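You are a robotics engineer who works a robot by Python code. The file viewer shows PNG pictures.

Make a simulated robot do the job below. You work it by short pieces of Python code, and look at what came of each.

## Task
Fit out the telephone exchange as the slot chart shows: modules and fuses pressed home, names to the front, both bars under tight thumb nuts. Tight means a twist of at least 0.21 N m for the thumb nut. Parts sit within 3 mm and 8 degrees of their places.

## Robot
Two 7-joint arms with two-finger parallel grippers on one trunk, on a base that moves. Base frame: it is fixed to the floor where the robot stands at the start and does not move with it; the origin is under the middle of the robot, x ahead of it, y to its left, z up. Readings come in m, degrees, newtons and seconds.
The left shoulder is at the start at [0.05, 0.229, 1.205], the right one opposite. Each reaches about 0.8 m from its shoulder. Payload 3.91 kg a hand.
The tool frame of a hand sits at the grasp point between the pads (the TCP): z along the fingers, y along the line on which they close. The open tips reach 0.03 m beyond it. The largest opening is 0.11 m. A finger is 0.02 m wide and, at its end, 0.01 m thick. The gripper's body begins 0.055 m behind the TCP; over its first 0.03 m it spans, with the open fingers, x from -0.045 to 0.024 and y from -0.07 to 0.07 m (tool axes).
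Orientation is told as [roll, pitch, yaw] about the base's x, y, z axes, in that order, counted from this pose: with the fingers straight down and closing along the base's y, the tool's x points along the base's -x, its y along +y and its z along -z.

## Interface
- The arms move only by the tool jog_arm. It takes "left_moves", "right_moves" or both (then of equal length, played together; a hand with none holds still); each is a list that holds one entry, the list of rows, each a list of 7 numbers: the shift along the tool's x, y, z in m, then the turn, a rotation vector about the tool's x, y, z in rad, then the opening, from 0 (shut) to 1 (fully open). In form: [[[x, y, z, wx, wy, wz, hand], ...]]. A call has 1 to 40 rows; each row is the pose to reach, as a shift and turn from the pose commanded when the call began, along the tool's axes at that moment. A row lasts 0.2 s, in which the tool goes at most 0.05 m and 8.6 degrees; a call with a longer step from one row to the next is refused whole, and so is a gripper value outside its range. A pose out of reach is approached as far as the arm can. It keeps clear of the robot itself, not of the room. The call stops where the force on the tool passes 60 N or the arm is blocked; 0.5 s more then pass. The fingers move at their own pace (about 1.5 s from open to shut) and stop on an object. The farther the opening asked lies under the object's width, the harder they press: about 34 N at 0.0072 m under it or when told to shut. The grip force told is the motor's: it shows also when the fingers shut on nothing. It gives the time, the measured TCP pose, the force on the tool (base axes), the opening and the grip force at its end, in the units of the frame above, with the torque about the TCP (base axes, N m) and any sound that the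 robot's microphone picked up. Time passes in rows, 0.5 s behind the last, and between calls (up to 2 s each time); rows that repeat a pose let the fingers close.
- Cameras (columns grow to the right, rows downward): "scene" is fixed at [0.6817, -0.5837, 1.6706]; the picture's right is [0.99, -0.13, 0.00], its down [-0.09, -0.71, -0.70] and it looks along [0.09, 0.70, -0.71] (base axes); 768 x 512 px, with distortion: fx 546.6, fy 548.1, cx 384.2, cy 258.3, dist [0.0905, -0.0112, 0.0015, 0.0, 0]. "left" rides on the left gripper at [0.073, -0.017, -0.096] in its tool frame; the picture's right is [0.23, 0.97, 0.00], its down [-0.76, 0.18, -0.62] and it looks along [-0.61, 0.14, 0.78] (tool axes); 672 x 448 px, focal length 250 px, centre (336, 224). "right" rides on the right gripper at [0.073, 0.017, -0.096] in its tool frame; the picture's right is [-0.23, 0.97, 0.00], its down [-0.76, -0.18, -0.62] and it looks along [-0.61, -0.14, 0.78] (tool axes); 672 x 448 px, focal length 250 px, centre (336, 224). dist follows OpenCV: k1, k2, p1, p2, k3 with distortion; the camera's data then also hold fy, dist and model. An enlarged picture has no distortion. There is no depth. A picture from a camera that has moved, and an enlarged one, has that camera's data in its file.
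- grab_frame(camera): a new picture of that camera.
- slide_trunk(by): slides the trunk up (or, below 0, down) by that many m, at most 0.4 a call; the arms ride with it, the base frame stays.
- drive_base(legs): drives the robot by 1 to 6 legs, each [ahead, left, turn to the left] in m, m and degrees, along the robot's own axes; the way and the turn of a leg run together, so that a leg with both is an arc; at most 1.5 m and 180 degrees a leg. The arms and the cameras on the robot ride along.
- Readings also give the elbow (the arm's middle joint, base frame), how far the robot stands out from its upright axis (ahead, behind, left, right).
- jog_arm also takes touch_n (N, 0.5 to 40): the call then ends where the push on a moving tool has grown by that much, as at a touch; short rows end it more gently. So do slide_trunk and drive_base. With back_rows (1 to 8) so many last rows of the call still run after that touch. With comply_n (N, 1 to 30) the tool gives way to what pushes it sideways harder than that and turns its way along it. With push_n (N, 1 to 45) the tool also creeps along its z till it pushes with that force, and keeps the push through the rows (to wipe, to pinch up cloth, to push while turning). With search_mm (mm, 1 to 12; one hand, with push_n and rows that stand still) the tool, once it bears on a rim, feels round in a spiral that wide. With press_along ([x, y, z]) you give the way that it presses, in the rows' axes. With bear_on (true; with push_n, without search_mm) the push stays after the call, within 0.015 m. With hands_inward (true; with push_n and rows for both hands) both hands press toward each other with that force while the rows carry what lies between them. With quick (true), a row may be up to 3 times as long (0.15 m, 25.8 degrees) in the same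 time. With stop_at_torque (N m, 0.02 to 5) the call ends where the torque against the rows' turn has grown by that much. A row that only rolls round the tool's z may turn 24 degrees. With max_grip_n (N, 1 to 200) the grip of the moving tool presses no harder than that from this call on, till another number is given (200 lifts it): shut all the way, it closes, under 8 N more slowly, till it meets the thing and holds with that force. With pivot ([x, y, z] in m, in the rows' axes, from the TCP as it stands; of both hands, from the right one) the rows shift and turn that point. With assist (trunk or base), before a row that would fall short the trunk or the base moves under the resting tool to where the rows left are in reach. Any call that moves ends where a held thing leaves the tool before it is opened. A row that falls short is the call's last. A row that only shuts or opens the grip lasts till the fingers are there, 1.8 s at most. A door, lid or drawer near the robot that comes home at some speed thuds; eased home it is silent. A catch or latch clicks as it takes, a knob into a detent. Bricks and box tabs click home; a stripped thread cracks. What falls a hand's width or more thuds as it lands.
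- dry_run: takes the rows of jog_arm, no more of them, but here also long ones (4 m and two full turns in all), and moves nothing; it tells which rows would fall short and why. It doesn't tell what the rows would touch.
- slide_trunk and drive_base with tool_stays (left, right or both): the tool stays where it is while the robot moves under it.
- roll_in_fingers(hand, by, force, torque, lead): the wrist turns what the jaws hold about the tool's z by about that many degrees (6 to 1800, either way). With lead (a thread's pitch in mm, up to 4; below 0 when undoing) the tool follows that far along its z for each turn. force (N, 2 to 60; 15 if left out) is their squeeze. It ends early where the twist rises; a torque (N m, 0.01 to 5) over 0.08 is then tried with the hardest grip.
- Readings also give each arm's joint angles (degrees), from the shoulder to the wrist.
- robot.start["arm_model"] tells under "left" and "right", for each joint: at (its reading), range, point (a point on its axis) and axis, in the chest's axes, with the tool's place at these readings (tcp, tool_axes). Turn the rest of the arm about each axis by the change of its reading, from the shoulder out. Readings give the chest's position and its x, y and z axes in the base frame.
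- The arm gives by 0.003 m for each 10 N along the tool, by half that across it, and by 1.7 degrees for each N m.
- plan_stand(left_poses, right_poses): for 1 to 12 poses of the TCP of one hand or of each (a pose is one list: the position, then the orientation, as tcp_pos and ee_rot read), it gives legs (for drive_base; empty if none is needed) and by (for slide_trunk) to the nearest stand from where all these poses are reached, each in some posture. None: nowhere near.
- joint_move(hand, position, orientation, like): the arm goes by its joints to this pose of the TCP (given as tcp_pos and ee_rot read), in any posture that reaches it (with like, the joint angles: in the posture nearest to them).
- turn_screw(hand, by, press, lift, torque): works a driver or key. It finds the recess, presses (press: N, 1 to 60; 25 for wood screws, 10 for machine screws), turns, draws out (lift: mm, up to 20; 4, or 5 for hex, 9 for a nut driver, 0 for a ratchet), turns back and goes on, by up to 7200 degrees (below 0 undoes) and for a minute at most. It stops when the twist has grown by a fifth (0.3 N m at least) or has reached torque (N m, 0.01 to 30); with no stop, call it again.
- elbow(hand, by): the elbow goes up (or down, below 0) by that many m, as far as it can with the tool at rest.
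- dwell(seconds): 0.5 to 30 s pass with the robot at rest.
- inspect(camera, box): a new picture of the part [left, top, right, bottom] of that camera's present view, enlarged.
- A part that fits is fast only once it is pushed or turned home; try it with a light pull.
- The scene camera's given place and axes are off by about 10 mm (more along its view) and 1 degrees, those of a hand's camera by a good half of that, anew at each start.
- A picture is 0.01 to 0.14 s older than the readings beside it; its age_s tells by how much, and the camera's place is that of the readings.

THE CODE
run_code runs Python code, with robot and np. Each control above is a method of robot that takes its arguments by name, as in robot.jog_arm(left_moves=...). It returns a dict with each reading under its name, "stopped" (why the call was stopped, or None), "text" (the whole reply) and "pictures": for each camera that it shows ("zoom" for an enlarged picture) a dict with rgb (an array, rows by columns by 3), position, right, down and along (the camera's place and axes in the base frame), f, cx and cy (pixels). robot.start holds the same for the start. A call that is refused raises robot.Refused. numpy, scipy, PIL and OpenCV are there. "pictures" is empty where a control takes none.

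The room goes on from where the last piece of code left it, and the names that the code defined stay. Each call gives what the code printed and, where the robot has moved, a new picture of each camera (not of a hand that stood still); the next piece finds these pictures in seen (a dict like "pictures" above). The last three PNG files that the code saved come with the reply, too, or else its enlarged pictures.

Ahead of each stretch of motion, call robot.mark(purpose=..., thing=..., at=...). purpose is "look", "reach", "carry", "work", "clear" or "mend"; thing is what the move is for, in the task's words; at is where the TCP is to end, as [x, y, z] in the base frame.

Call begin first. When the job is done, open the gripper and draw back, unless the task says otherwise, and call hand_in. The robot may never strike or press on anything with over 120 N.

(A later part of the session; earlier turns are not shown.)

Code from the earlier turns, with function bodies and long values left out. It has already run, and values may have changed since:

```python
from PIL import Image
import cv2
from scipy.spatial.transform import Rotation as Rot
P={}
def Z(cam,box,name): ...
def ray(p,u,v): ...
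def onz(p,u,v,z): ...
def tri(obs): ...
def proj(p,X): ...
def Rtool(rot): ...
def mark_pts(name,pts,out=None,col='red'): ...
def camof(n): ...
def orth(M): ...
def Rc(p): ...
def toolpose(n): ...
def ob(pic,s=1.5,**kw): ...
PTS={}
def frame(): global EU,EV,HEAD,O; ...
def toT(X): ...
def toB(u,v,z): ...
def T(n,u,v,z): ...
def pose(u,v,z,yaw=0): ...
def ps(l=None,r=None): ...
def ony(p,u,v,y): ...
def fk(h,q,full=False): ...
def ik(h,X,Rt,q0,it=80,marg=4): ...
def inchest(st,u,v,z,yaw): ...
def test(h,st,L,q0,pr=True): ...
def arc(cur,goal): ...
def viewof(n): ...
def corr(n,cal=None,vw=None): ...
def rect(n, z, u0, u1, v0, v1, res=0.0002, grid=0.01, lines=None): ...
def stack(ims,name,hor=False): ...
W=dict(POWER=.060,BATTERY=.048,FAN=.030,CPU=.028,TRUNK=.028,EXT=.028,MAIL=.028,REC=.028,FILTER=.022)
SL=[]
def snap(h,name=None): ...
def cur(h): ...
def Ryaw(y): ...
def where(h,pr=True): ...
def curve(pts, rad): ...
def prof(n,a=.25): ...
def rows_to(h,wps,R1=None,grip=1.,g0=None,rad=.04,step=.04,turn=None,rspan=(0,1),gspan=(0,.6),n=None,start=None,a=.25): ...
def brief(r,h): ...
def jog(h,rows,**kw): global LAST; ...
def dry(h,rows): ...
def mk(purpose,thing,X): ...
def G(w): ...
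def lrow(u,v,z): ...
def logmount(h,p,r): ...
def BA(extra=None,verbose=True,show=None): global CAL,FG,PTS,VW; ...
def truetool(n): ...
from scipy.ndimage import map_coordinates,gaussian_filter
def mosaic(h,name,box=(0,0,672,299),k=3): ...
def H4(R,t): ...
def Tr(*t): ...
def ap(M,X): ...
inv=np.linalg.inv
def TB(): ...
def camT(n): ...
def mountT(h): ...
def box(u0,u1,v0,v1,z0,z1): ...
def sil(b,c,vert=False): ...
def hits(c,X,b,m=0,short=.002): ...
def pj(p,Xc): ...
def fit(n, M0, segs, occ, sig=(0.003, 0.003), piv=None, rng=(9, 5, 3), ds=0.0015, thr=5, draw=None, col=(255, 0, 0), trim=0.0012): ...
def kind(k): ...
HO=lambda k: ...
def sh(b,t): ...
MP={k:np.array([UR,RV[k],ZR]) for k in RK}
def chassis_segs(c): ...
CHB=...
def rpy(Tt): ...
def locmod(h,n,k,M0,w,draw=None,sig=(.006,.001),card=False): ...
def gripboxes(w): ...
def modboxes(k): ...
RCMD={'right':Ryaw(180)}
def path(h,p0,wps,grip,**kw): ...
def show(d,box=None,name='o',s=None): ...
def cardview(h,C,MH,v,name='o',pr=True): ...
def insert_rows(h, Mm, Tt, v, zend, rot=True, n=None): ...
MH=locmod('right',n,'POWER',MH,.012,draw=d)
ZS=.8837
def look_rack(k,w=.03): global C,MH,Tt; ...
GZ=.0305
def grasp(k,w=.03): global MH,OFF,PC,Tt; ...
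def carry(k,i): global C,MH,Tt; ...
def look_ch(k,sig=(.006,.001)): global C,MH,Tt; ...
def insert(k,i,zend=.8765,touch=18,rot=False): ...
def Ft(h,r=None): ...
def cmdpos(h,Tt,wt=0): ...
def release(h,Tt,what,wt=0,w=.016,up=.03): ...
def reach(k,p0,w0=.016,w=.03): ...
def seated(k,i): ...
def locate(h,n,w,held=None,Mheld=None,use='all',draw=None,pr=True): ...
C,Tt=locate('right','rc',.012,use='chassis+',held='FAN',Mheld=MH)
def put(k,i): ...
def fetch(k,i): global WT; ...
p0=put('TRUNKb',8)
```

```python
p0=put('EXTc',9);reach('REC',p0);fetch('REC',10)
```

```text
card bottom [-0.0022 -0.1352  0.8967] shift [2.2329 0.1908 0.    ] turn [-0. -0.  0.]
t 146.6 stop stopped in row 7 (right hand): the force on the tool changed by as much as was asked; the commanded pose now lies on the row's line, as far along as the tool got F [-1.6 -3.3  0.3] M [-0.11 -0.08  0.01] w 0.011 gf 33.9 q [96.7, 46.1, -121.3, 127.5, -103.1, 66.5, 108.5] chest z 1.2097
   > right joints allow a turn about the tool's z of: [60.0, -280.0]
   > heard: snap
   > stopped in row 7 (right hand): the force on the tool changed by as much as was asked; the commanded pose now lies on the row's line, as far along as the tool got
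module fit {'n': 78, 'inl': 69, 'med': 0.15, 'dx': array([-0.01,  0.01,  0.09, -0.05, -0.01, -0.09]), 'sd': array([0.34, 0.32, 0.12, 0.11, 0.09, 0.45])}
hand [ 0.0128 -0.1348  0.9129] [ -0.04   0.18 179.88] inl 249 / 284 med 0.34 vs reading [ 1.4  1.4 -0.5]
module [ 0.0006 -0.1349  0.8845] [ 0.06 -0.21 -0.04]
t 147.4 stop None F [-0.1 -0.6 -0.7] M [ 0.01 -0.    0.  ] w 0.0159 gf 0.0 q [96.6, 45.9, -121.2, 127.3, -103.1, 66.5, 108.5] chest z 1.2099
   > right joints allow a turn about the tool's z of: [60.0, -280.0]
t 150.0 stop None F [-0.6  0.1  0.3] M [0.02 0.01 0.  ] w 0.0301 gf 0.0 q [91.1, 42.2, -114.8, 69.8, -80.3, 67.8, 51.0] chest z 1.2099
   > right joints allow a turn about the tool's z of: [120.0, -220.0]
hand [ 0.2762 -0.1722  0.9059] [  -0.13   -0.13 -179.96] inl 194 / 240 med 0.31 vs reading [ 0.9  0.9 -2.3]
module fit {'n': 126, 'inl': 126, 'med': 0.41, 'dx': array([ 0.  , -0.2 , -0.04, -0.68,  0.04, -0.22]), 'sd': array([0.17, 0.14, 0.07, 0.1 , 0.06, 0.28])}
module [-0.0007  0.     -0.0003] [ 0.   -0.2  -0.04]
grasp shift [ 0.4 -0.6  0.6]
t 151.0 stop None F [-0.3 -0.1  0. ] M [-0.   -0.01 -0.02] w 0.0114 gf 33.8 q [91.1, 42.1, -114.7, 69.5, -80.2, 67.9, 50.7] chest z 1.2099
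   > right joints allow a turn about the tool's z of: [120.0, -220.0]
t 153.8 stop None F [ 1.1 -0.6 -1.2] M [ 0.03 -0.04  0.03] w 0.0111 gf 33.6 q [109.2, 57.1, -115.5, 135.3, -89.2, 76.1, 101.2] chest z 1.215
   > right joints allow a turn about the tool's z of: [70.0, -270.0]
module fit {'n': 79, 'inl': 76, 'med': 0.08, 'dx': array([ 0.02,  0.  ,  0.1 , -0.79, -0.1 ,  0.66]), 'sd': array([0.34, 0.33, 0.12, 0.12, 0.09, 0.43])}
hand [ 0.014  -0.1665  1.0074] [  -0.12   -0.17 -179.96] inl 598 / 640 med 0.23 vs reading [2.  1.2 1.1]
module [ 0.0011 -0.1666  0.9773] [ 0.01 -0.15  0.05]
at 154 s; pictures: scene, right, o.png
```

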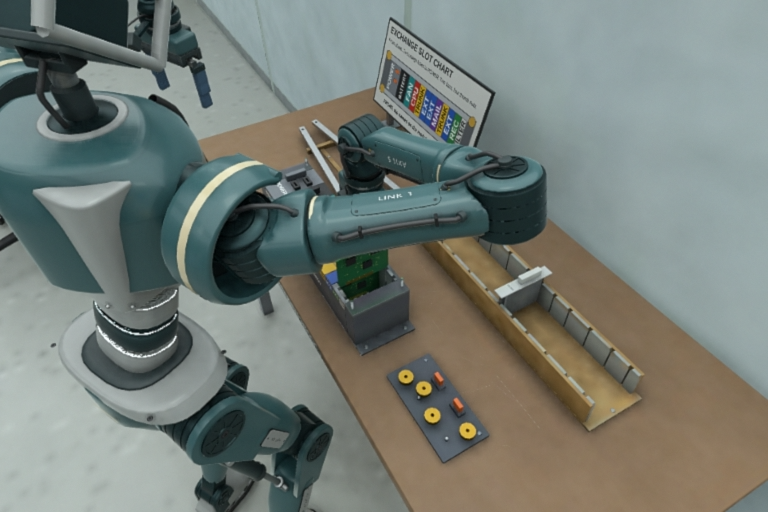

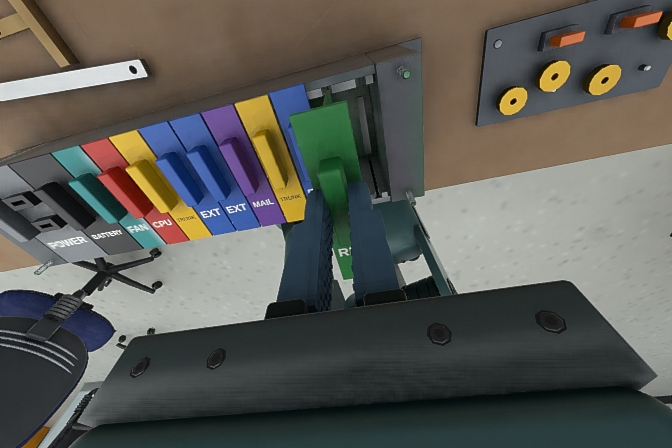

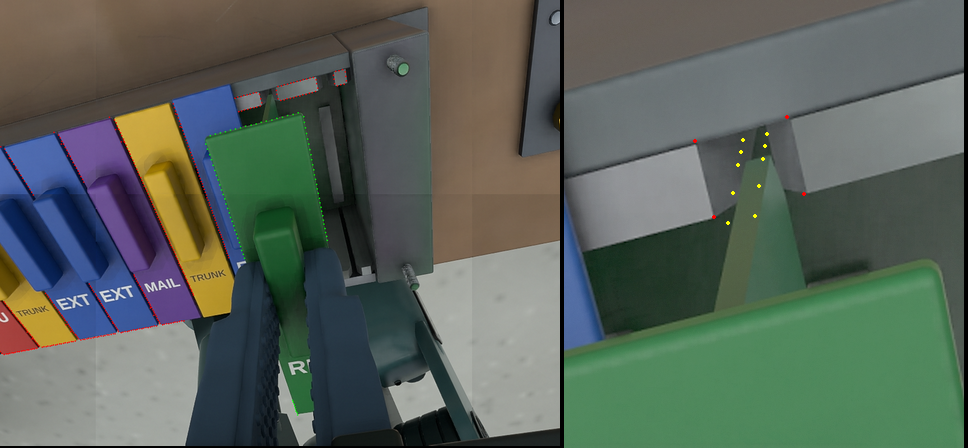

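```python
VIEWS={}
def keep(name,n,Cc):
    p={k:v for k,v in P[n].items() if k!='sm'};M=TB()@Cc
    p['position']=M[:3,3];p['right'],p['down'],p['along']=M[:3,:3].T;VIEWS[name]=p;return p
keep('rec_hover','rc',C)
p0=put('REC',10);keep('rec_seat','rc',C)
reach('FILTER',p0);d=look_rack('FILTER');keep('filter_rack','rr',C)
assert np.abs(Tt[:3,3]-MP['FILTER']-HO('FILTER')-[0,0,GZ]).max()<.006
grasp('FILTER');d=carry('FILTER',11);WT=-Ft('right')[2];keep('filter_hover','rc',C)
show(d,(500,100,1500,897),s=.56);cardview('right',C,MH,SL[11],'cv')
```

```text
card bottom [ 0.0014 -0.1666  0.8943] shift [-1.3517  1.6067  0.    ] turn [-0.  0. -0.]
t 158.6 stop stopped in row 7 (right hand): the force on the tool changed by as much as was asked; the commanded pose now lies on the row's line, as far along as the tool got F [-1.1 -2.4  0.8] M [-0.07 -0.12 -0.04] w 0.0111 gf 33.6 q [98.2, 53.0, -123.0, 131.3, -104.3, 67.0, 105.3] chest z 1.208
   > right joints allow a turn about the tool's z of: [70.0, -280.0]
   > heard: snap
   > stopped in row 7 (right hand): the force on the tool changed by as much as was asked; the commanded pose now lies on the row's line, as far along as the tool got
module fit {'n': 78, 'inl': 67, 'med': 0.14, 'dx': array([-0.01,  0.05, -0.  , -0.35,  0.05, -0.31]), 'sd': array([0.34, 0.32, 0.12, 0.12, 0.09, 0.45])}
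hand [ 0.0127 -0.1652  0.9154] [ -0.09  -0.03 179.93] inl 226 / 258 med 0.27 vs reading [ 1.3 -0.4  1.3]
module [-0.0004 -0.1652  0.885 ] [-0.03 -0.25 -0.06]
t 159.7 stop None F [0.7 0.  0.3] M [-0.01  0.01  0.04] w 0.0161 gf 0.0 q [98.3, 52.9, -122.9, 131.4, -104.2, 67.1, 105.4] chest z 1.2082
   > right joints allow a turn about the tool's z of: [70.0, -280.0]
t 162.8 stop None F [-0.2 -0.  -0.4] M [ 0.02 -0.01 -0.01] w 0.0294 gf 0.1 q [93.8, 61.6, -118.2, 74.9, -81.2, 66.8, 36.5] chest z 1.212
   > right joints allow a turn about the tool's z of: [140.0, -210.0]
hand [ 0.279  -0.3265  0.9066] [  0.04  -0.11 179.94] inl 108 / 142 med 0.31 vs reading [ 0.9  1.5 -1. ]
module fit {'n': 142, 'inl': 108, 'med': 0.31, 'dx': array([-0.  , -0.12, -0.03,  0.07, -0.05,  0.22]), 'sd': array([0.17, 0.15, 0.07, 0.13, 0.08, 0.33])}
module [ 0.0001 -0.      0.0002] [-0.   -0.12 -0.03]
grasp shift [-1.6 -1.3 -0.1]
t 163.5 stop None F [0.4 0.2 0. ] M [ 0.01  0.02 -0.04] w 0.0115 gf 33.9 q [93.9, 62.1, -118.3, 75.6, -81.5, 66.7, 36.7] chest z 1.212
   > right joints allow a turn about the tool's z of: [140.0, -210.0]
t 166.6 stop None F [-0.4 -0.1 -1. ] M [-0.01  0.02  0.  ] w 0.0115 gf 34.7 q [111.7, 63.6, -117.4, 138.5, -89.3, 77.9, 98.0] chest z 1.2116
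   > right joints allow a turn about the tool's z of: [70.0, -270.0]
module fit {'n': 77, 'inl': 77, 'med': 0.15, 'dx': array([-0.01, -0.09,  0.19,  0.1 , -0.2 ,  1.67]), 'sd': array([0.34, 0.33, 0.11, 0.13, 0.1 , 0.52])}
hand [ 0.0109 -0.1962  1.0083] [  0.12  -0.19 179.97] inl 677 / 714 med 0.22 vs reading [ 0.6 -1.5  1.5]
module [-0.001  -0.1965  0.9797] [-0.1  -0.14  0.18]
at 167 s; pictures: scene, right, seat.png, o.png, cv.png
```

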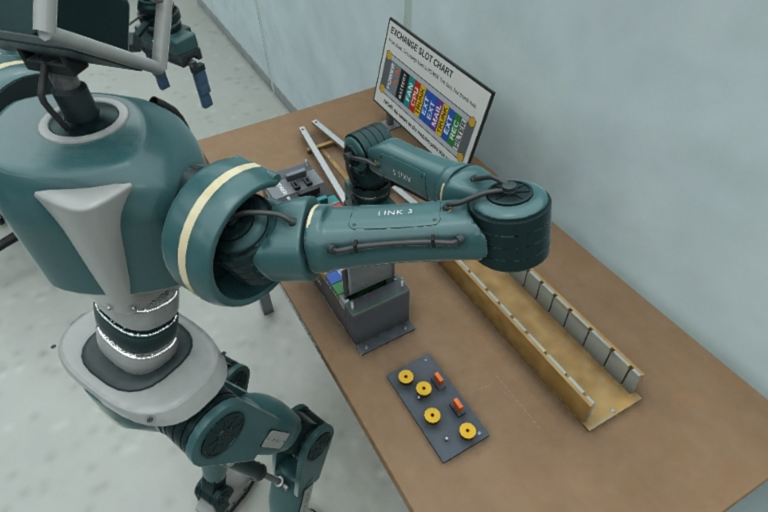

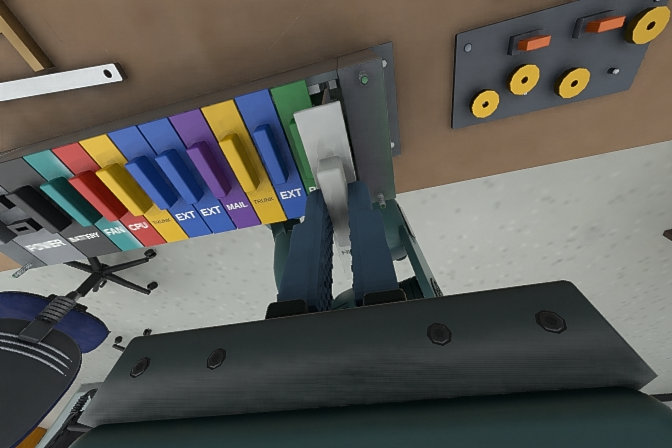

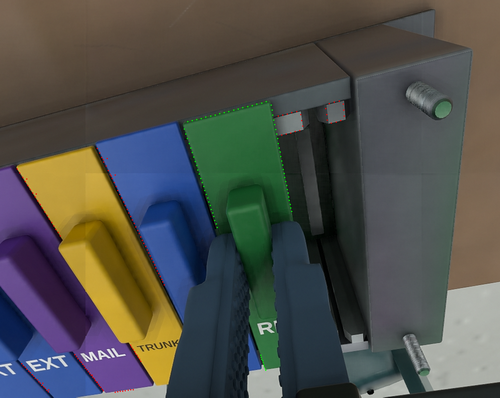

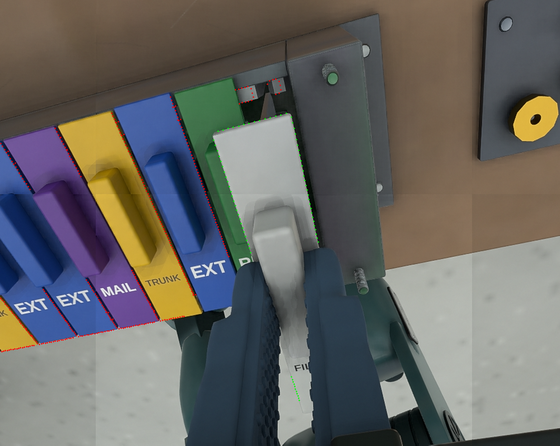

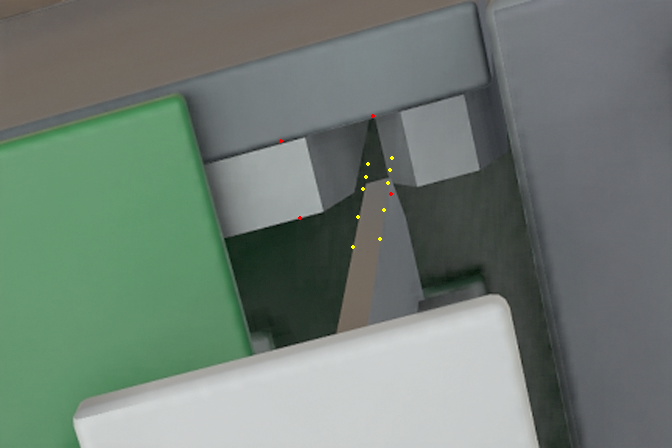

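```python
def refit(h,n,C0,segs,w,held=None,Mheld=None,sig=(.001,.001),rng=(4,3),draw=None):
    bs=list(CHB)+[sh(b,t) for k,t in MP.items() if k!=held for b in modboxes(k)]
    occ=[(C0,bs,-.0006),(mountT(h),gripboxes(w),.001)]
    if held: occ.append((inv(Mheld),modboxes(held),.001))
    M,info=fit(n,inv(C0),segs,occ,sig=sig,rng=rng,draw=draw);C2=inv(M);T2=C2@inv(mountT(h));print('hand',T2[:3,3],rpy(T2),info);return C2,T2
def ring(c,r,k=8): 
    a=np.linspace(0,2*np.pi,k+1);p=np.array(c)+np.stack([r*np.cos(a),r*np.sin(a),0*a],1);return list(zip(p[:-1],p[1:]))
def ends(c): return [s for k,t in MP.items() if t[0]<.1 for s in sil(sh(modboxes(k)[0],t),c) if abs(s[0][1]-s[1][1])>.01]
C0=Tr(0,.0022,0)@C
C,Tt=refit('right','rc',C0,chassis_segs(0)*4+ends(C0[:3,3]),.012,'FILTER',MH);keep('filter_hover','rc',C)
print((C@MH)[:3,3]);cardview('right',C,MH,SL[11],'cv')
```

```text
hand [ 0.011  -0.1941  1.0087] [  0.1   -0.19 179.91] {'n': 652, 'inl': 459, 'med': 0.52, 'dx': array([-0.02, -0.  ,  0.05, -0.13,  0.18, -0.39]), 'sd': array([0.05, 0.06, 0.02, 0.21, 0.2 , 0.29])}
[-0.0009 -0.1944  0.9801]
at 167 s; pictures: cv.png
```

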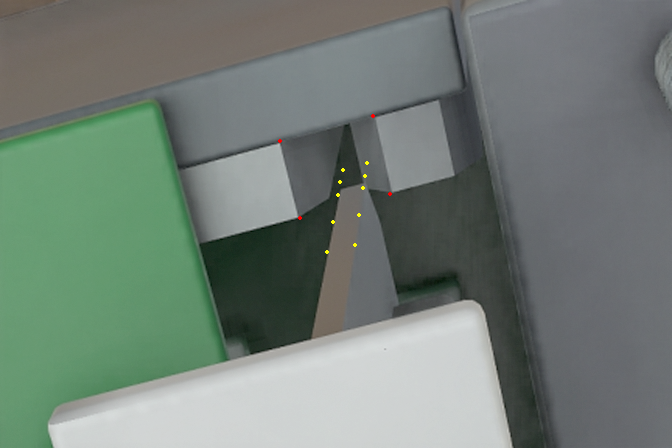

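```python
r,d=insert('FILTER',11,zend=.877);show(d,(500,0,2016,897),s=.6)
```

```text
card bottom [-0.0007 -0.1945  0.8971] shift [0.6945 2.4651 0.    ] turn [ 0.  0. -0.]
t 171.4 stop stopped in row 7 (right hand): the force on the tool changed by as much as was asked; the commanded pose now lies on the row's line, as far along as the tool got F [-0.1 -2.   1.2] M [-0.13 -0.02 -0.01] w 0.0115 gf 33.7 q [98.7, 58.8, -124.7, 133.8, -106.2, 67.7, 102.3] chest z 1.2076
   > right joints allow a turn about the tool's z of: [70.0, -280.0]
   > heard: snap
   > stopped in row 7 (right hand): the force on the tool changed by as much as was asked; the commanded pose now lies on the row's line, as far along as the tool got
module fit {'n': 75, 'inl': 75, 'med': 0.12, 'dx': array([-0.  ,  0.07, -0.17, -0.03,  0.05, -0.02]), 'sd': array([0.34, 0.33, 0.12, 0.12, 0.1 , 0.48])}
hand [ 0.0116 -0.1916  0.9144] [  0.25   0.03 179.9 ] inl 277 / 306 med 0.19 vs reading [1.6 0.  0.6]
module [-0.0003 -0.1919  0.8857] [-0.22 -0.29 -0.06]
at 171 s; pictures: scene, right, o.png
```

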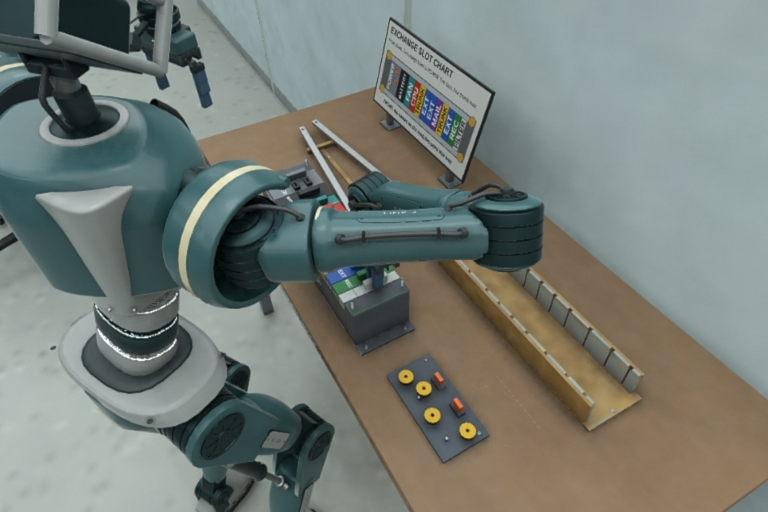

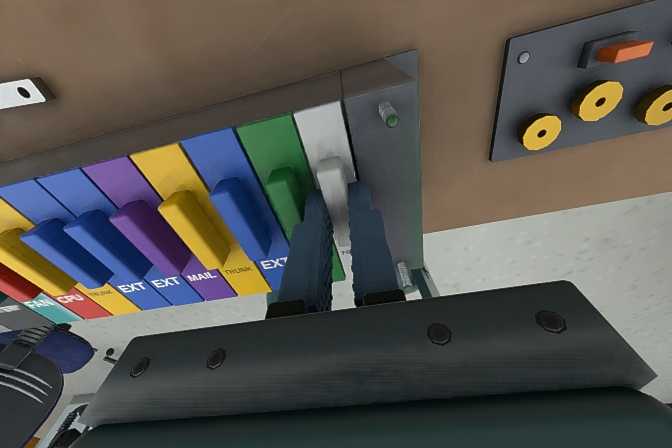

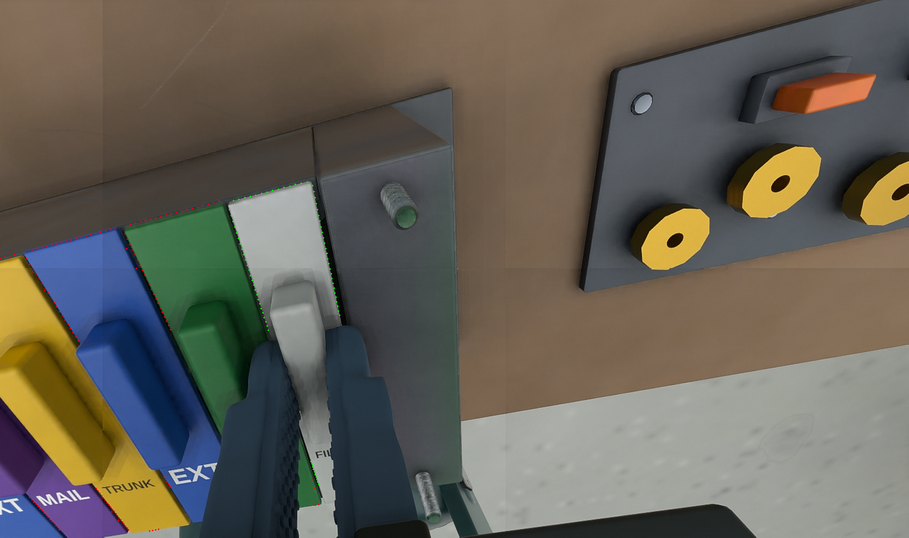

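```python
keep('filter_seat','rc',C);seated('FILTER',11)
Z('scene',[315,255,415,325],'s_end')
Z('scene',[420,360,480,425],'s_fuse')
stack([rect(VIEWS[v],.812,-.04,.06,-.52,-.33,res=.0002) for v in('filter_hover','filter_seat')],'o')
```

```text
at 171 s; pictures: s_end.png, s_fuse.png, o.png
```

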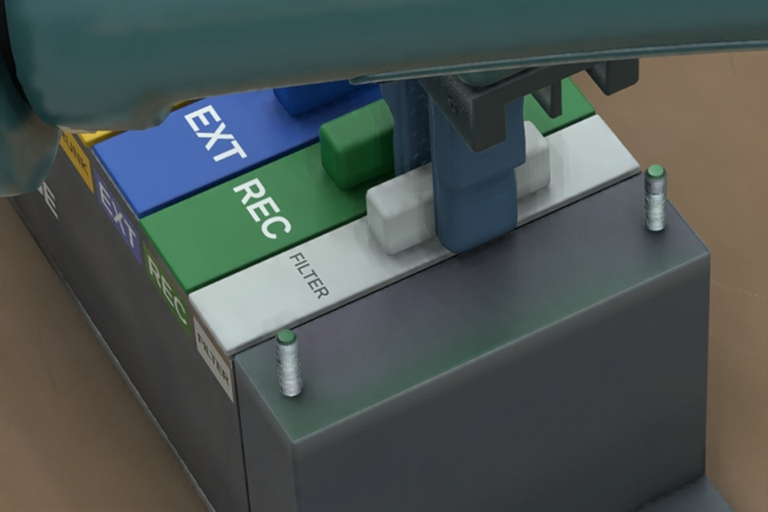

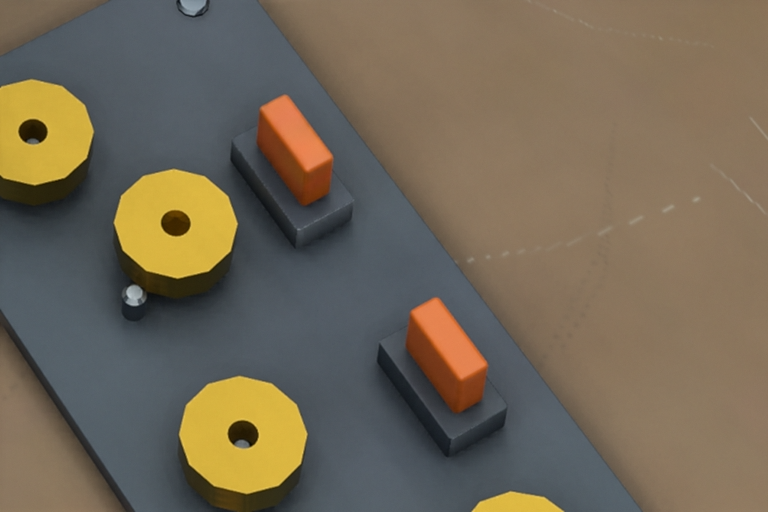

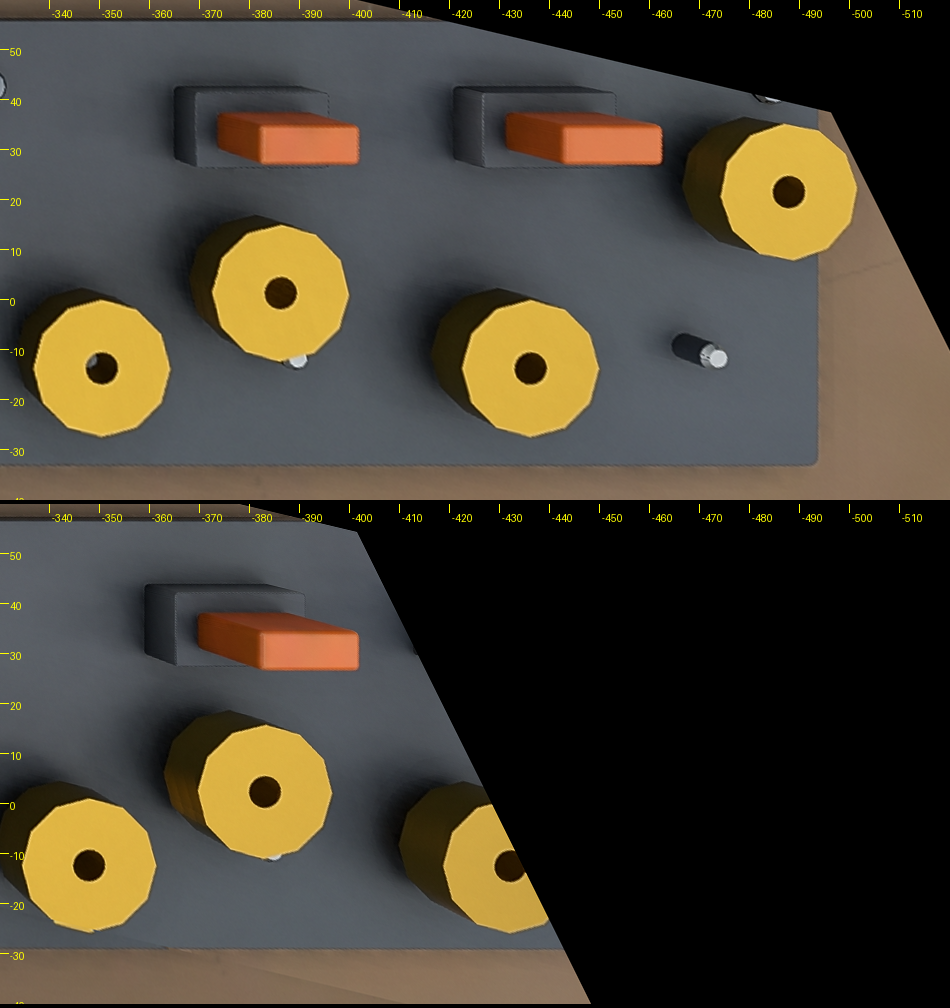

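```python
p0=release('right',Tt,'FILTER module',wt=WT,w=.0155)
FU=[np.array([.031,-.392,.812]),np.array([.031,-.4525,.812])]   # middle of the top
FZ=.0155   # TCP over the fuse's top
def reach_fuse(j,p0,w0,zt=.965):
    g=FU[j]+[0,0,FZ+.001];mk('reach','fuse',toB(*g))
    rows=path('right',p0,[(p0[0],p0[1],zt),(g[0],g[1],zt),g],G(.03),g0=G(w0),gspan=(.25,.6),R1=Ryaw(180),rspan=(.2,.8),rad=[(.035,.06),(.08,.08)],step=.045)
    RCMD['right']=Ryaw(180);r=dry('right',rows);assert 'every row' in r['text']
    r=jog('right',rows);assert r['stopped'] is None
reach_fuse(0,p0,.0155)
n=mosaic('right','rf',box=(224,75,448,299),k=3);show(P[n]['rgb'])
```

```text
t 172.1 stop None F [ 0.7 -0.4 -0.3] M [-0.02 -0.02 -0.02] w 0.0158 gf 0.0 q [98.7, 59.1, -124.7, 134.3, -106.8, 67.6, 102.8] chest z 1.2079
   > right joints allow a turn about the tool's z of: [70.0, -280.0]
11 every row is in reach
t 174.7 stop None F [0.4 0.6 0. ] M [ 0.01  0.02 -0.01] w 0.0293 gf 0.1 q [89.3, 95.5, -133.6, 123.2, -118.1, 54.2, 62.4] chest z 1.2139
   > right joints allow a turn about the tool's z of: [110.0, -230.0]
at 175 s; pictures: scene, right, o.png
```

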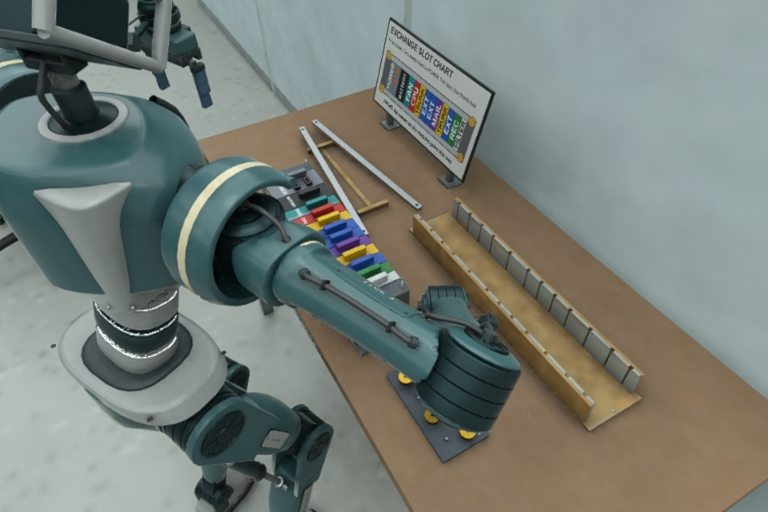

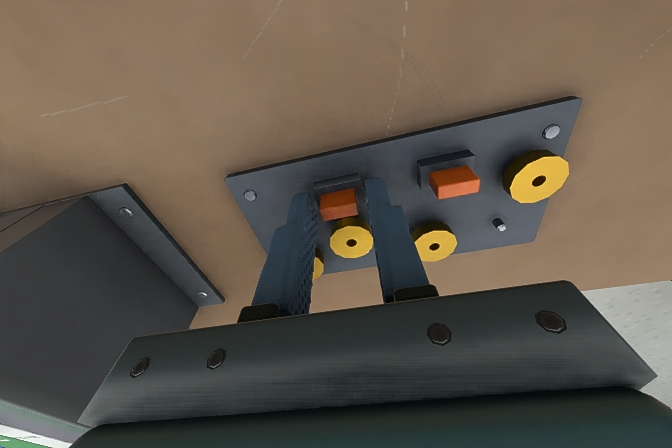

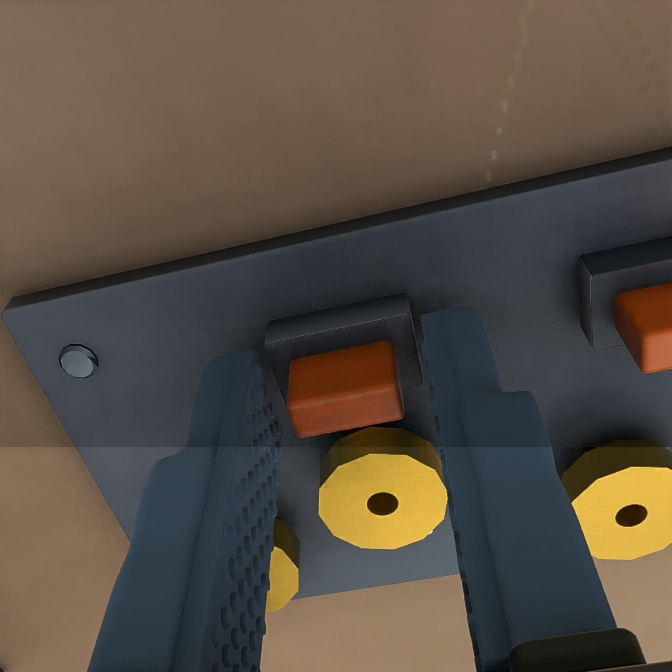

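```python
def backz(p,uvz,z):  # point read in a rectified view at height uvz[2] -> same ray at height z
    c=toT(p['position']);X=np.array(uvz);return c+(X-c)*(z-c[2])/(X[2]-c[2])
for k in('n1','n2','n3','n4','pin1','pin2','tscr1'): print(k,toT(PTS[k]))
for z in(.800,.802):
    print(z,backz(VIEWS['filter_hover'],(-.0137,-.3504,.812),z),backz(VIEWS['filter_seat'],(-.0122,-.3479,.812),z),backz(VIEWS['filter_hover'],(.0014,-.3862,.812),z),backz(VIEWS['filter_seat'],(.0024,-.383,.812),z),backz(VIEWS['filter_hover'],(-.0137,-.4362,.812),z),backz(VIEWS['filter_seat'],(-.0122,-.4322,.812),z),backz(VIEWS['filter_hover'],(.0216,-.4878,.812),z))
n=mosaic('right','rf',box=(200,75,648,299),k=3)
C=camT(n);print('hand by reading',(C@inv(mountT('right')))[:3,3])
keep('tmp',n,C)
stack([rect(VIEWS['tmp'],z,-.035,.06,-.52,-.33,res=.0002) for z in(.812,.8015)],'o')
```

```text
n1 [-0.0172 -0.3543  0.8017]
n2 [-0.0016 -0.3911  0.8017]
n3 [-0.0171 -0.4423  0.8017]
n4 [ 0.0191 -0.4954  0.8016]
pin1 [-0.0171 -0.3982  0.7949]
pin2 [-0.0172 -0.4862  0.7949]
tscr1 [ 0.0391 -0.3363  0.7885]
0.8 [-0.0179 -0.3562  0.8   ] [-0.0183 -0.3565  0.8   ] [-0.0022 -0.3935  0.8   ] [-0.0028 -0.3938  0.8   ] [-0.0179 -0.4456  0.8   ] [-0.0183 -0.446   0.8   ] [ 0.0189 -0.4993  0.8   ]
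0.802 [-0.0172 -0.3553  0.802 ] [-0.0173 -0.3551  0.802 ] [-0.0016 -0.3923  0.802 ] [-0.0019 -0.392   0.802 ] [-0.0172 -0.444   0.802 ] [-0.0173 -0.4437  0.802 ] [ 0.0193 -0.4974  0.802 ]
hand by reading [ 0.028  -0.3904  0.8276]
at 175 s; pictures: o.png
```

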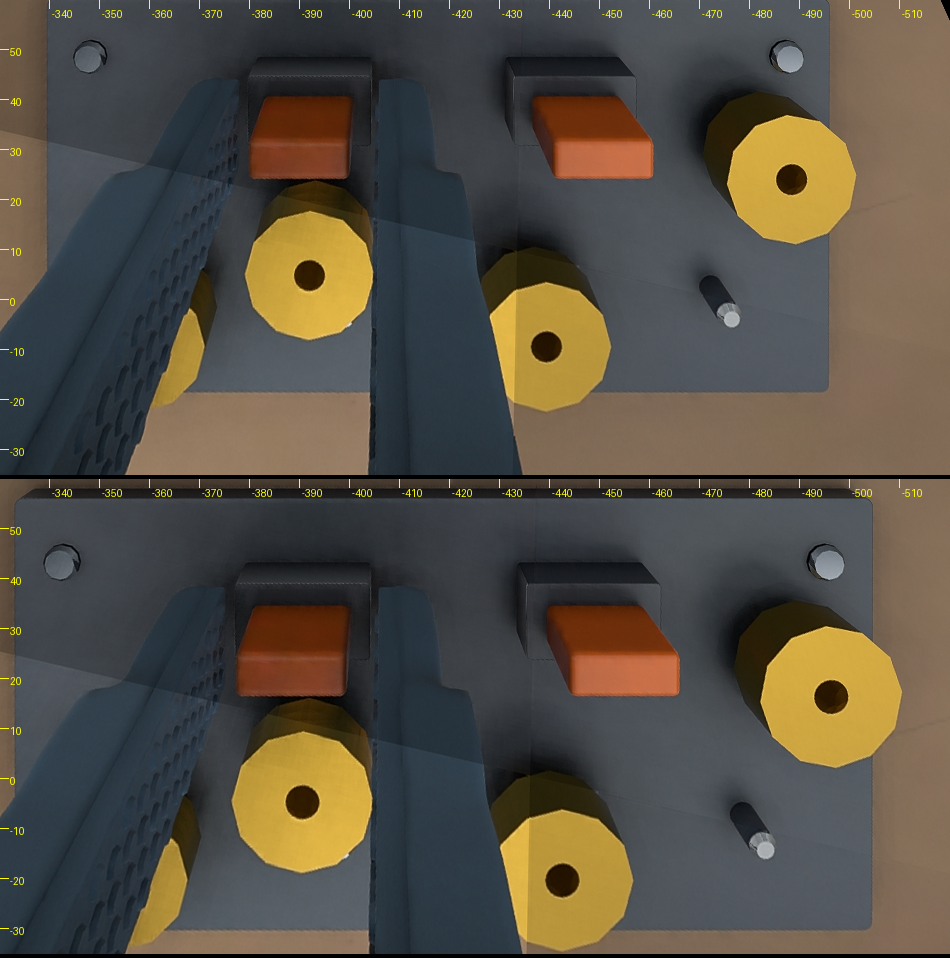

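```python
NUT=[np.array([-.0173,-.3552,.8018]),np.array([-.0018,-.3921,.8018]),np.array([-.0172,-.4436,.8018]),np.array([.0192,-.497,.8018])]
SK=[np.array([-.0025,.1604,ZS+.008]),np.array([.0275,.1604,ZS+.008])]
r=jog('right',[[0,0,0,0,0,0,0]]);assert .017<r['right_width']<.022
p0=np.array([.0308,-.3923,.8274]);OFF=p0-FU[0]
def carry_fuse(j,p0):
    tgt=SK[j]+[0,0,.030]+OFF;mk('carry','fuse',toB(*(SK[j]+[0,0,.016]+OFF)))
    rows=path('right',p0,[(p0[0],p0[1],.985),(tgt[0],tgt[1],.985),tgt],0,rad=[(.09,.09),(.09,.035)],step=.047)
    r=dry('right',rows);assert 'every row' in r['text']
    r=jog('right',rows);assert r['stopped'] is None
carry_fuse(0,p0)
n=mosaic('right','rs');show(P[n]['rgb'],(600,200,1500,897))
Z('right',[290,140,400,240],'rs_z')
```

```text
t 175.5 stop None F [0.4 0.2 0.6] M [-0.01  0.01  0.01] w 0.0188 gf 34.2 q [89.3, 95.5, -133.6, 123.2, -118.1, 54.2, 62.4] chest z 1.2139
   > right joints allow a turn about the tool's z of: [110.0, -230.0]
21 every row is in reach
t 180.3 stop None F [-0.5  0.4  0.1] M [-0.04  0.02  0.02] w 0.0188 gf 33.9 q [84.2, -5.4, -99.0, 70.5, -92.7, 80.2, 102.1] chest z 1.2143
   > right joints allow a turn about the tool's z of: [70.0, -270.0]
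at 180 s; pictures: scene, right, o.png, rs_z.png
```

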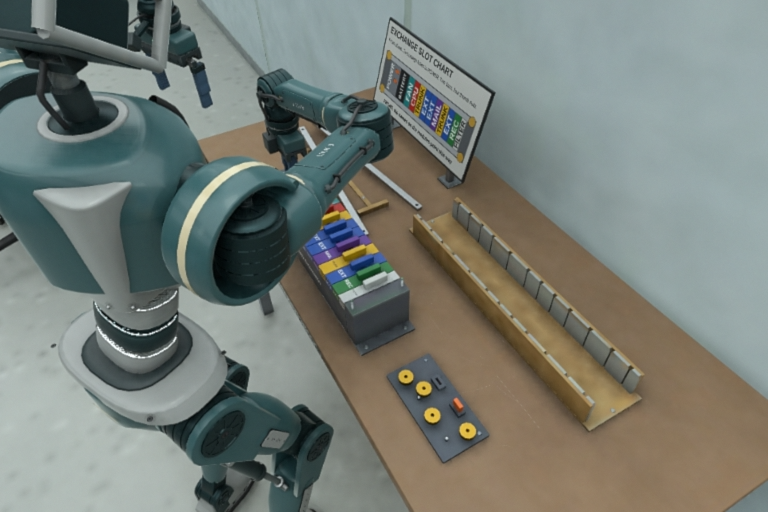

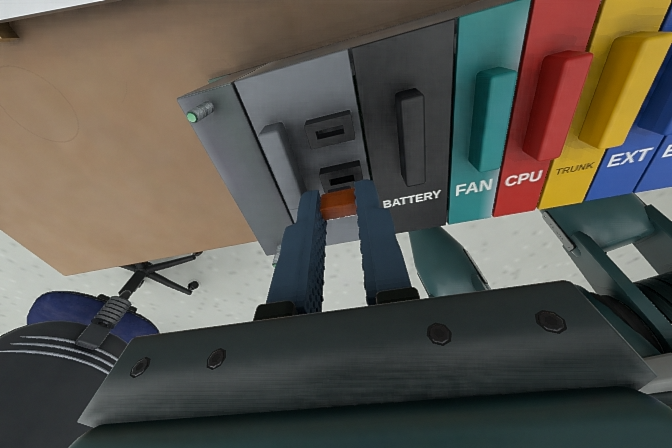

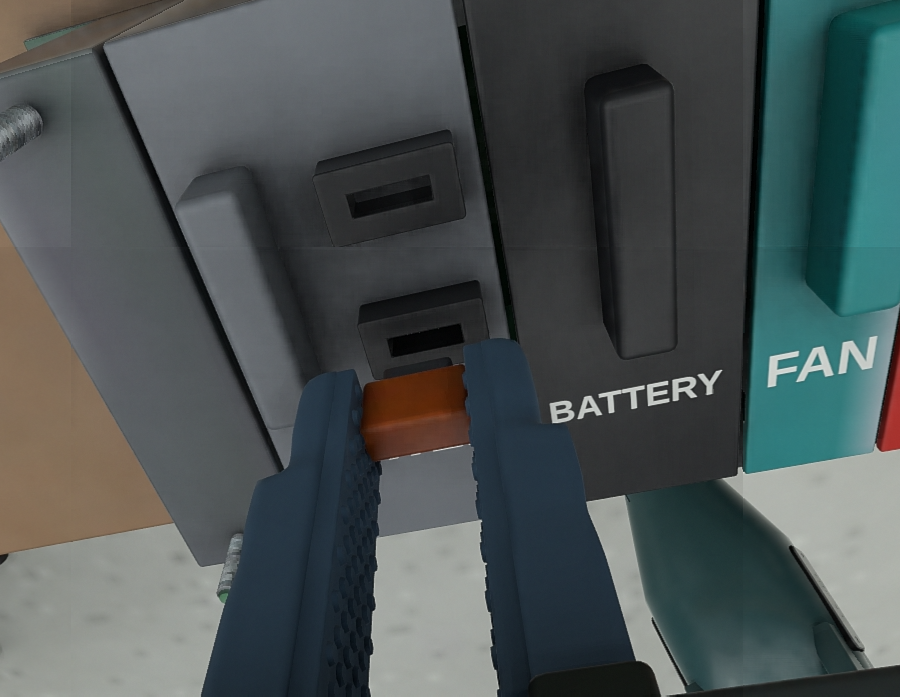

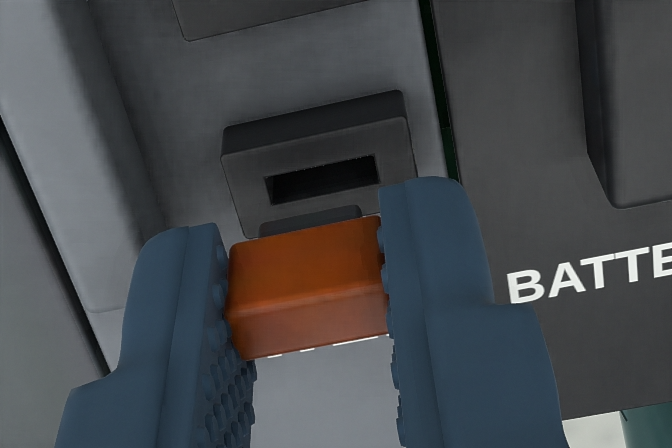

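```python
def rectsegs(c,hu,hv):
    p=[np.array(c)+[a*hu,b*hv,0] for a,b in((1,1),(1,-1),(-1,-1),(-1,1))];return [(p[i],p[(i+1)%4]) for i in range(4)]
def greens(n):
    I=P[n]['rgb'].astype(int);m=((I[...,1]>I[...,0]+18)&(I[...,1]>I[...,2]+10)&(I[...,1]>70)).astype(np.uint8)
    k,lab,st,cen=cv2.connectedComponentsWithStats(m);return [(cen[i],st[i,4]) for i in range(1,k) if st[i,4]>30]
ZT=.9037
STUD={'FL':np.array([-.0541,.2222,ZT]),'BL':np.array([.0541,.2222,ZT]),'FR':np.array([-.0541,-.2222,ZT]),'BR':np.array([.0541,-.2222,ZT])}
def topsegs(ks):   # tops of the plates, all four sides
    return [s for k in ks for s in rectsegs(MP[k]+[0,0,-.0003],.0618,W[kind(k)]/2-.0002)]
n='rs';d=P[n]['rgb'].copy();C0=camT(n)
for dv in(-.001,0,.001):
    C,Tt=refit('right',n,Tr(0,dv,0)@C0,topsegs(['POWER','BATTERY','FAN','CPU','TRUNKa'])+ring(STUD['BL'],.0023)*3,.019,rng=(7,4,3),sig=(.002,.002))
C,Tt=refit('right',n,C,topsegs(['POWER','BATTERY','FAN','CPU','TRUNKa'])+ring(STUD['BL'],.0023)*3,.019,draw=d)
show(d,(500,100,1700,897),name='a',s=.8)
keep('tmp','rs_z',C)
zt=Tt[2,3]-OFF[2];print('fuse top',zt)
stack([rect(VIEWS['tmp'],z,-.016,.012,.143,.178,res=.0001,grid=.005) for z in(ZS+.008,zt,zt-.016,zt-.023)],'o',hor=True)
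Z('left',[195,120,275,190],'l_fuse')
```

```text
hand [-0.0046  0.1616  0.9383] [ -0.1    0.17 179.85] {'n': 656, 'inl': 402, 'med': 0.67, 'dx': array([-0.14,  0.07,  0.11,  0.9 ,  0.62, -0.88]), 'sd': array([0.06, 0.06, 0.03, 0.15, 0.17, 0.12])}
hand [-0.0044  0.1618  0.9379] [ -0.08  -0.05 179.86] {'n': 654, 'inl': 370, 'med': 0.73, 'dx': array([-0.12, -0.15,  0.1 ,  0.38,  1.37, -0.22]), 'sd': array([0.05, 0.05, 0.03, 0.15, 0.16, 0.13])}
hand [-0.0045  0.1641  0.9382] [  0.03   0.02 179.92] {'n': 652, 'inl': 361, 'med': 0.36, 'dx': array([-0.02, -0.08,  0.04,  0.53, -0.14, -0.66]), 'sd': array([0.06, 0.06, 0.03, 0.16, 0.15, 0.19])}
hand [-0.0044  0.1641  0.9382] [  0.02   0.   179.91] {'n': 652, 'inl': 361, 'med': 0.35, 'dx': array([-0.  , -0.01,  0.01, -0.05,  0.02,  0.  ]), 'sd': array([0.04, 0.04, 0.03, 0.12, 0.12, 0.14])}
fuse top 0.9228440824849301
at 180 s; pictures: a.png, o.png, l_fuse.png
```

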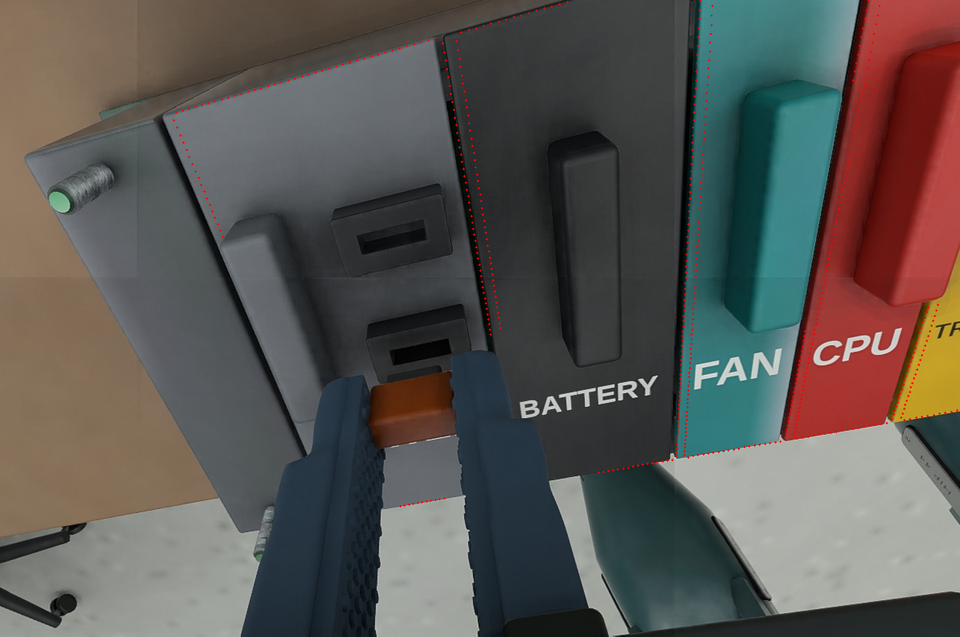

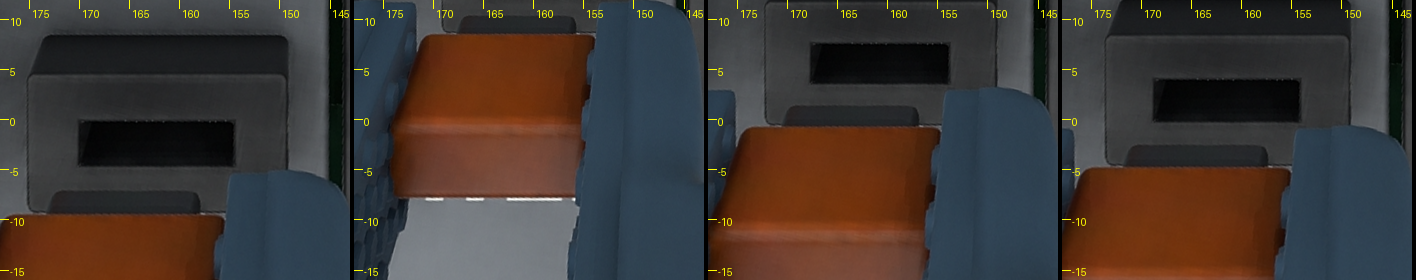

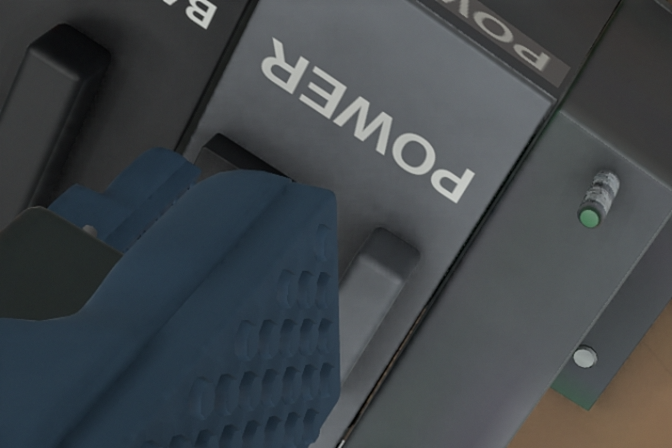

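```python
def nudge(h,ds,grip,**kw):
    Rt=TB()[:3,:3].T@RCMD[h]
    return jog(h,[list(map(float,Rt.T@np.array(d)))+[0,0,0,grip] for d in ds],**kw)
def fit(n,M0,segs,occ,sig=(.003,.003),piv=None,rng=(9,5,3),ds=.0015,thr=5,draw=None,col=(255,0,0),trim=.0012):
    # a segment may carry a third entry: a point on its brighter side
    p=P[n]
    if 'sm' not in p: p['sm']=gaussian_filter(np.sqrt(p['rgb'].astype(np.float32))*16,(.8,.8,0))
    I=p['sm'];X=[];D=[];B=[]
    for sgm in segs:
        a=np.asarray(sgm[0],float);b=np.asarray(sgm[1],float);L=np.linalg.norm(b-a);tr=min(trim,L*.3)
        k=max(1,int((L-2*tr)/ds));e=np.zeros(3)
        if len(sgm)>2:
            e=np.asarray(sgm[2])-a;e=e-(e@(b-a))*(b-a)/L**2;e/=np.linalg.norm(e)
        for s in (np.linspace(tr,L-tr,k+1)): X.append(a+(b-a)*s/L);D.append((b-a)/L);B.append(e)
    X=np.array(X);D=np.array(D);B=np.array(B);Xc=ap(M0,X);ok=Xc[:,2]>.02
    for Mf,bs,m in occ:
        c=Mf[:3,3];Y=ap(Mf,Xc)
        for b in bs: ok&=~hits(c,Y,b,m,short=.002 if m<=0 else 0)
    uv=pj(p,Xc);ok&=(uv[:,0]>12)&(uv[:,1]>12)&(uv[:,0]<I.shape[1]-12)&(uv[:,1]<I.shape[0]-12)
    X=X[ok];D=D[ok];B=B[ok]
    if piv is None: piv=inv(M0)[:3,3]
    sg=np.r_[np.broadcast_to(sig[0],3),np.broadcast_to(sig[1],3)]
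    def Mx(x): return M0@Tr(*(piv+x[3:]))@H4(Rot.from_rotvec(x[:3]).as_matrix(),np.zeros(3))@Tr(*(-np.asarray(piv)))
    x=np.zeros(6)
    for R_ in rng:
        M=Mx(x);uv=pj(p,ap(M,X));t=pj(p,ap(M,X+1e-3*D))-uv;t/=np.linalg.norm(t,axis=1)[:,None];nr=np.stack([-t[:,1],t[:,0]],1)
        pol=np.sign(np.sum((pj(p,ap(M,X+1e-3*B))-uv)*nr,1))*(np.abs(B).sum(1)>0)
        s=np.arange(-R_-1,R_+1.01,.5);prof_=0
        for o in(-1.5,0,1.5):
            Q=uv[:,None]+s[None,:,None]*nr[:,None]+o*t[:,None]
            prof_=prof_+np.stack([map_coordinates(I[...,c],[Q[...,1],Q[...,0]],order=1,mode='nearest') for c in range(3)],-1)/3
        df=prof_[:,2:]-prof_[:,:-2];g=np.linalg.norm(df,axis=2)*(df.sum(2)*pol[:,None]>=0);s=s[1:-1]
        pk=(g[:,1:-1]>=g[:,2:])&(g[:,1:-1]>g[:,:-2]);sc=np.where(pk,np.sqrt(g[:,1:-1])*np.exp(-.5*(s[1:-1]/(R_*.8))**2)*(g[:,1:-1]>thr),0)
        j=sc.argmax(1)+1;i=np.arange(len(X));good=sc.max(1)>0
        a,b,c=g[i,j-1],g[i,j],g[i,j+1];off=s[j]+.5*np.clip(.5*(a-c)/(a-2*b+c-1e-9),-.5,.5)
        Q=uv+off[:,None]*nr
        def f(x): return np.r_[np.sum((pj(p,ap(Mx(x),X[good]))-Q[good])*nr[good],1)/max(.7,R_/5)]
        for it in range(6):
            r=f(x);J=np.stack([(f(x+1e-6*e)-r)/1e-6 for e in np.eye(6)],1);w=1/(1+r*r)/8
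            A=J.T@(J*w[:,None])+np.diag(1/sg**2);x=x-np.linalg.solve(A,J.T@(w*r)+x/sg**2)
    r=f(x)*max(.7,R_/5);M=Mx(x)
    if draw is not None:
        for q in pj(p,ap(M,X)): cv2.circle(draw,(int(round(q[0])),int(round(q[1]))),1,col,-1)
    sd=np.sqrt(np.diag(inv(A)))
    return M,dict(n=len(X),inl=int((np.abs(r)<1.2).sum()),med=round(float(np.median(np.abs(r))),2),dx=np.r_[np.degrees(x[:3]),x[3:]*1000].round(2),sd=np.r_[np.degrees(sd[:3]),sd[3:]*1000].round(2))
def topsegs(ks=None):
    out=[]
    for k in (ks or MP):
        c=MP[k]+[0,0,-.0004];q=rectsegs(c,.0619,W[kind(k)]/2-.0001)
        out+=[q[0],q[2],q[1]+(c,),q[3]+(c,)]
    return out
def studsegs(ks=None): return [s+(STUD[k],) for k in (ks or STUD) for s in ring(STUD[k],.0023)]
def fusecheck(j,name='o'):
    global C,Tt
    n=mosaic('right','rs');d=P[n]['rgb'].copy()
    C,Tt=refit('right',n,camT(n),topsegs(),.019,rng=(14,8,4,3),sig=(.002,.002),draw=d)
    Z('right',[290,140,400,240],'rs_z');keep('tmp','rs_z',C)
    zt=Tt[2,3]-OFF[2];print('fuse top',zt,'blade over holder',zt-.023-SK[j][2])
    u=SK[j][0];ims=[rect(VIEWS['tmp'],z,u-.013,u+.013,.145,.177,res=.0001,grid=.005) for z in(ZS+.008,zt-.016,zt-.023)]
    stack([Image.fromarray(np.clip((np.array(i)/255.)**.7*255,0,255).astype(np.uint8)) for i in ims],name,hor=True)
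    return d
nudge('right',[(.0012,-.0013,-.003),(.002,-.0021,-.006)],0)
d=fusecheck(0);show(d,(500,100,1700,897),name='a',s=.7)
```

```text
t 181.0 stop None F [ 0.7  0.  -0.3] M [ 0.01  0.03 -0.01] w 0.0188 gf 34.1 q [83.6, -5.1, -99.4, 70.3, -93.1, 79.6, 101.7] chest z 1.2143
   > right joints allow a turn about the tool's z of: [70.0, -270.0]
hand [-0.002   0.1602  0.9315] [  0.07   0.13 179.98] {'n': 758, 'inl': 484, 'med': 0.5, 'dx': array([-0.02,  0.05,  0.03,  0.28, -0.69,  0.  ]), 'sd': array([0.04, 0.05, 0.03, 0.13, 0.11, 0.11])}
fuse top 0.9161066680235405 blade over holder 0.0014066680235403917
at 181 s; pictures: scene, right, rs_z.png, o.png, a.png
```

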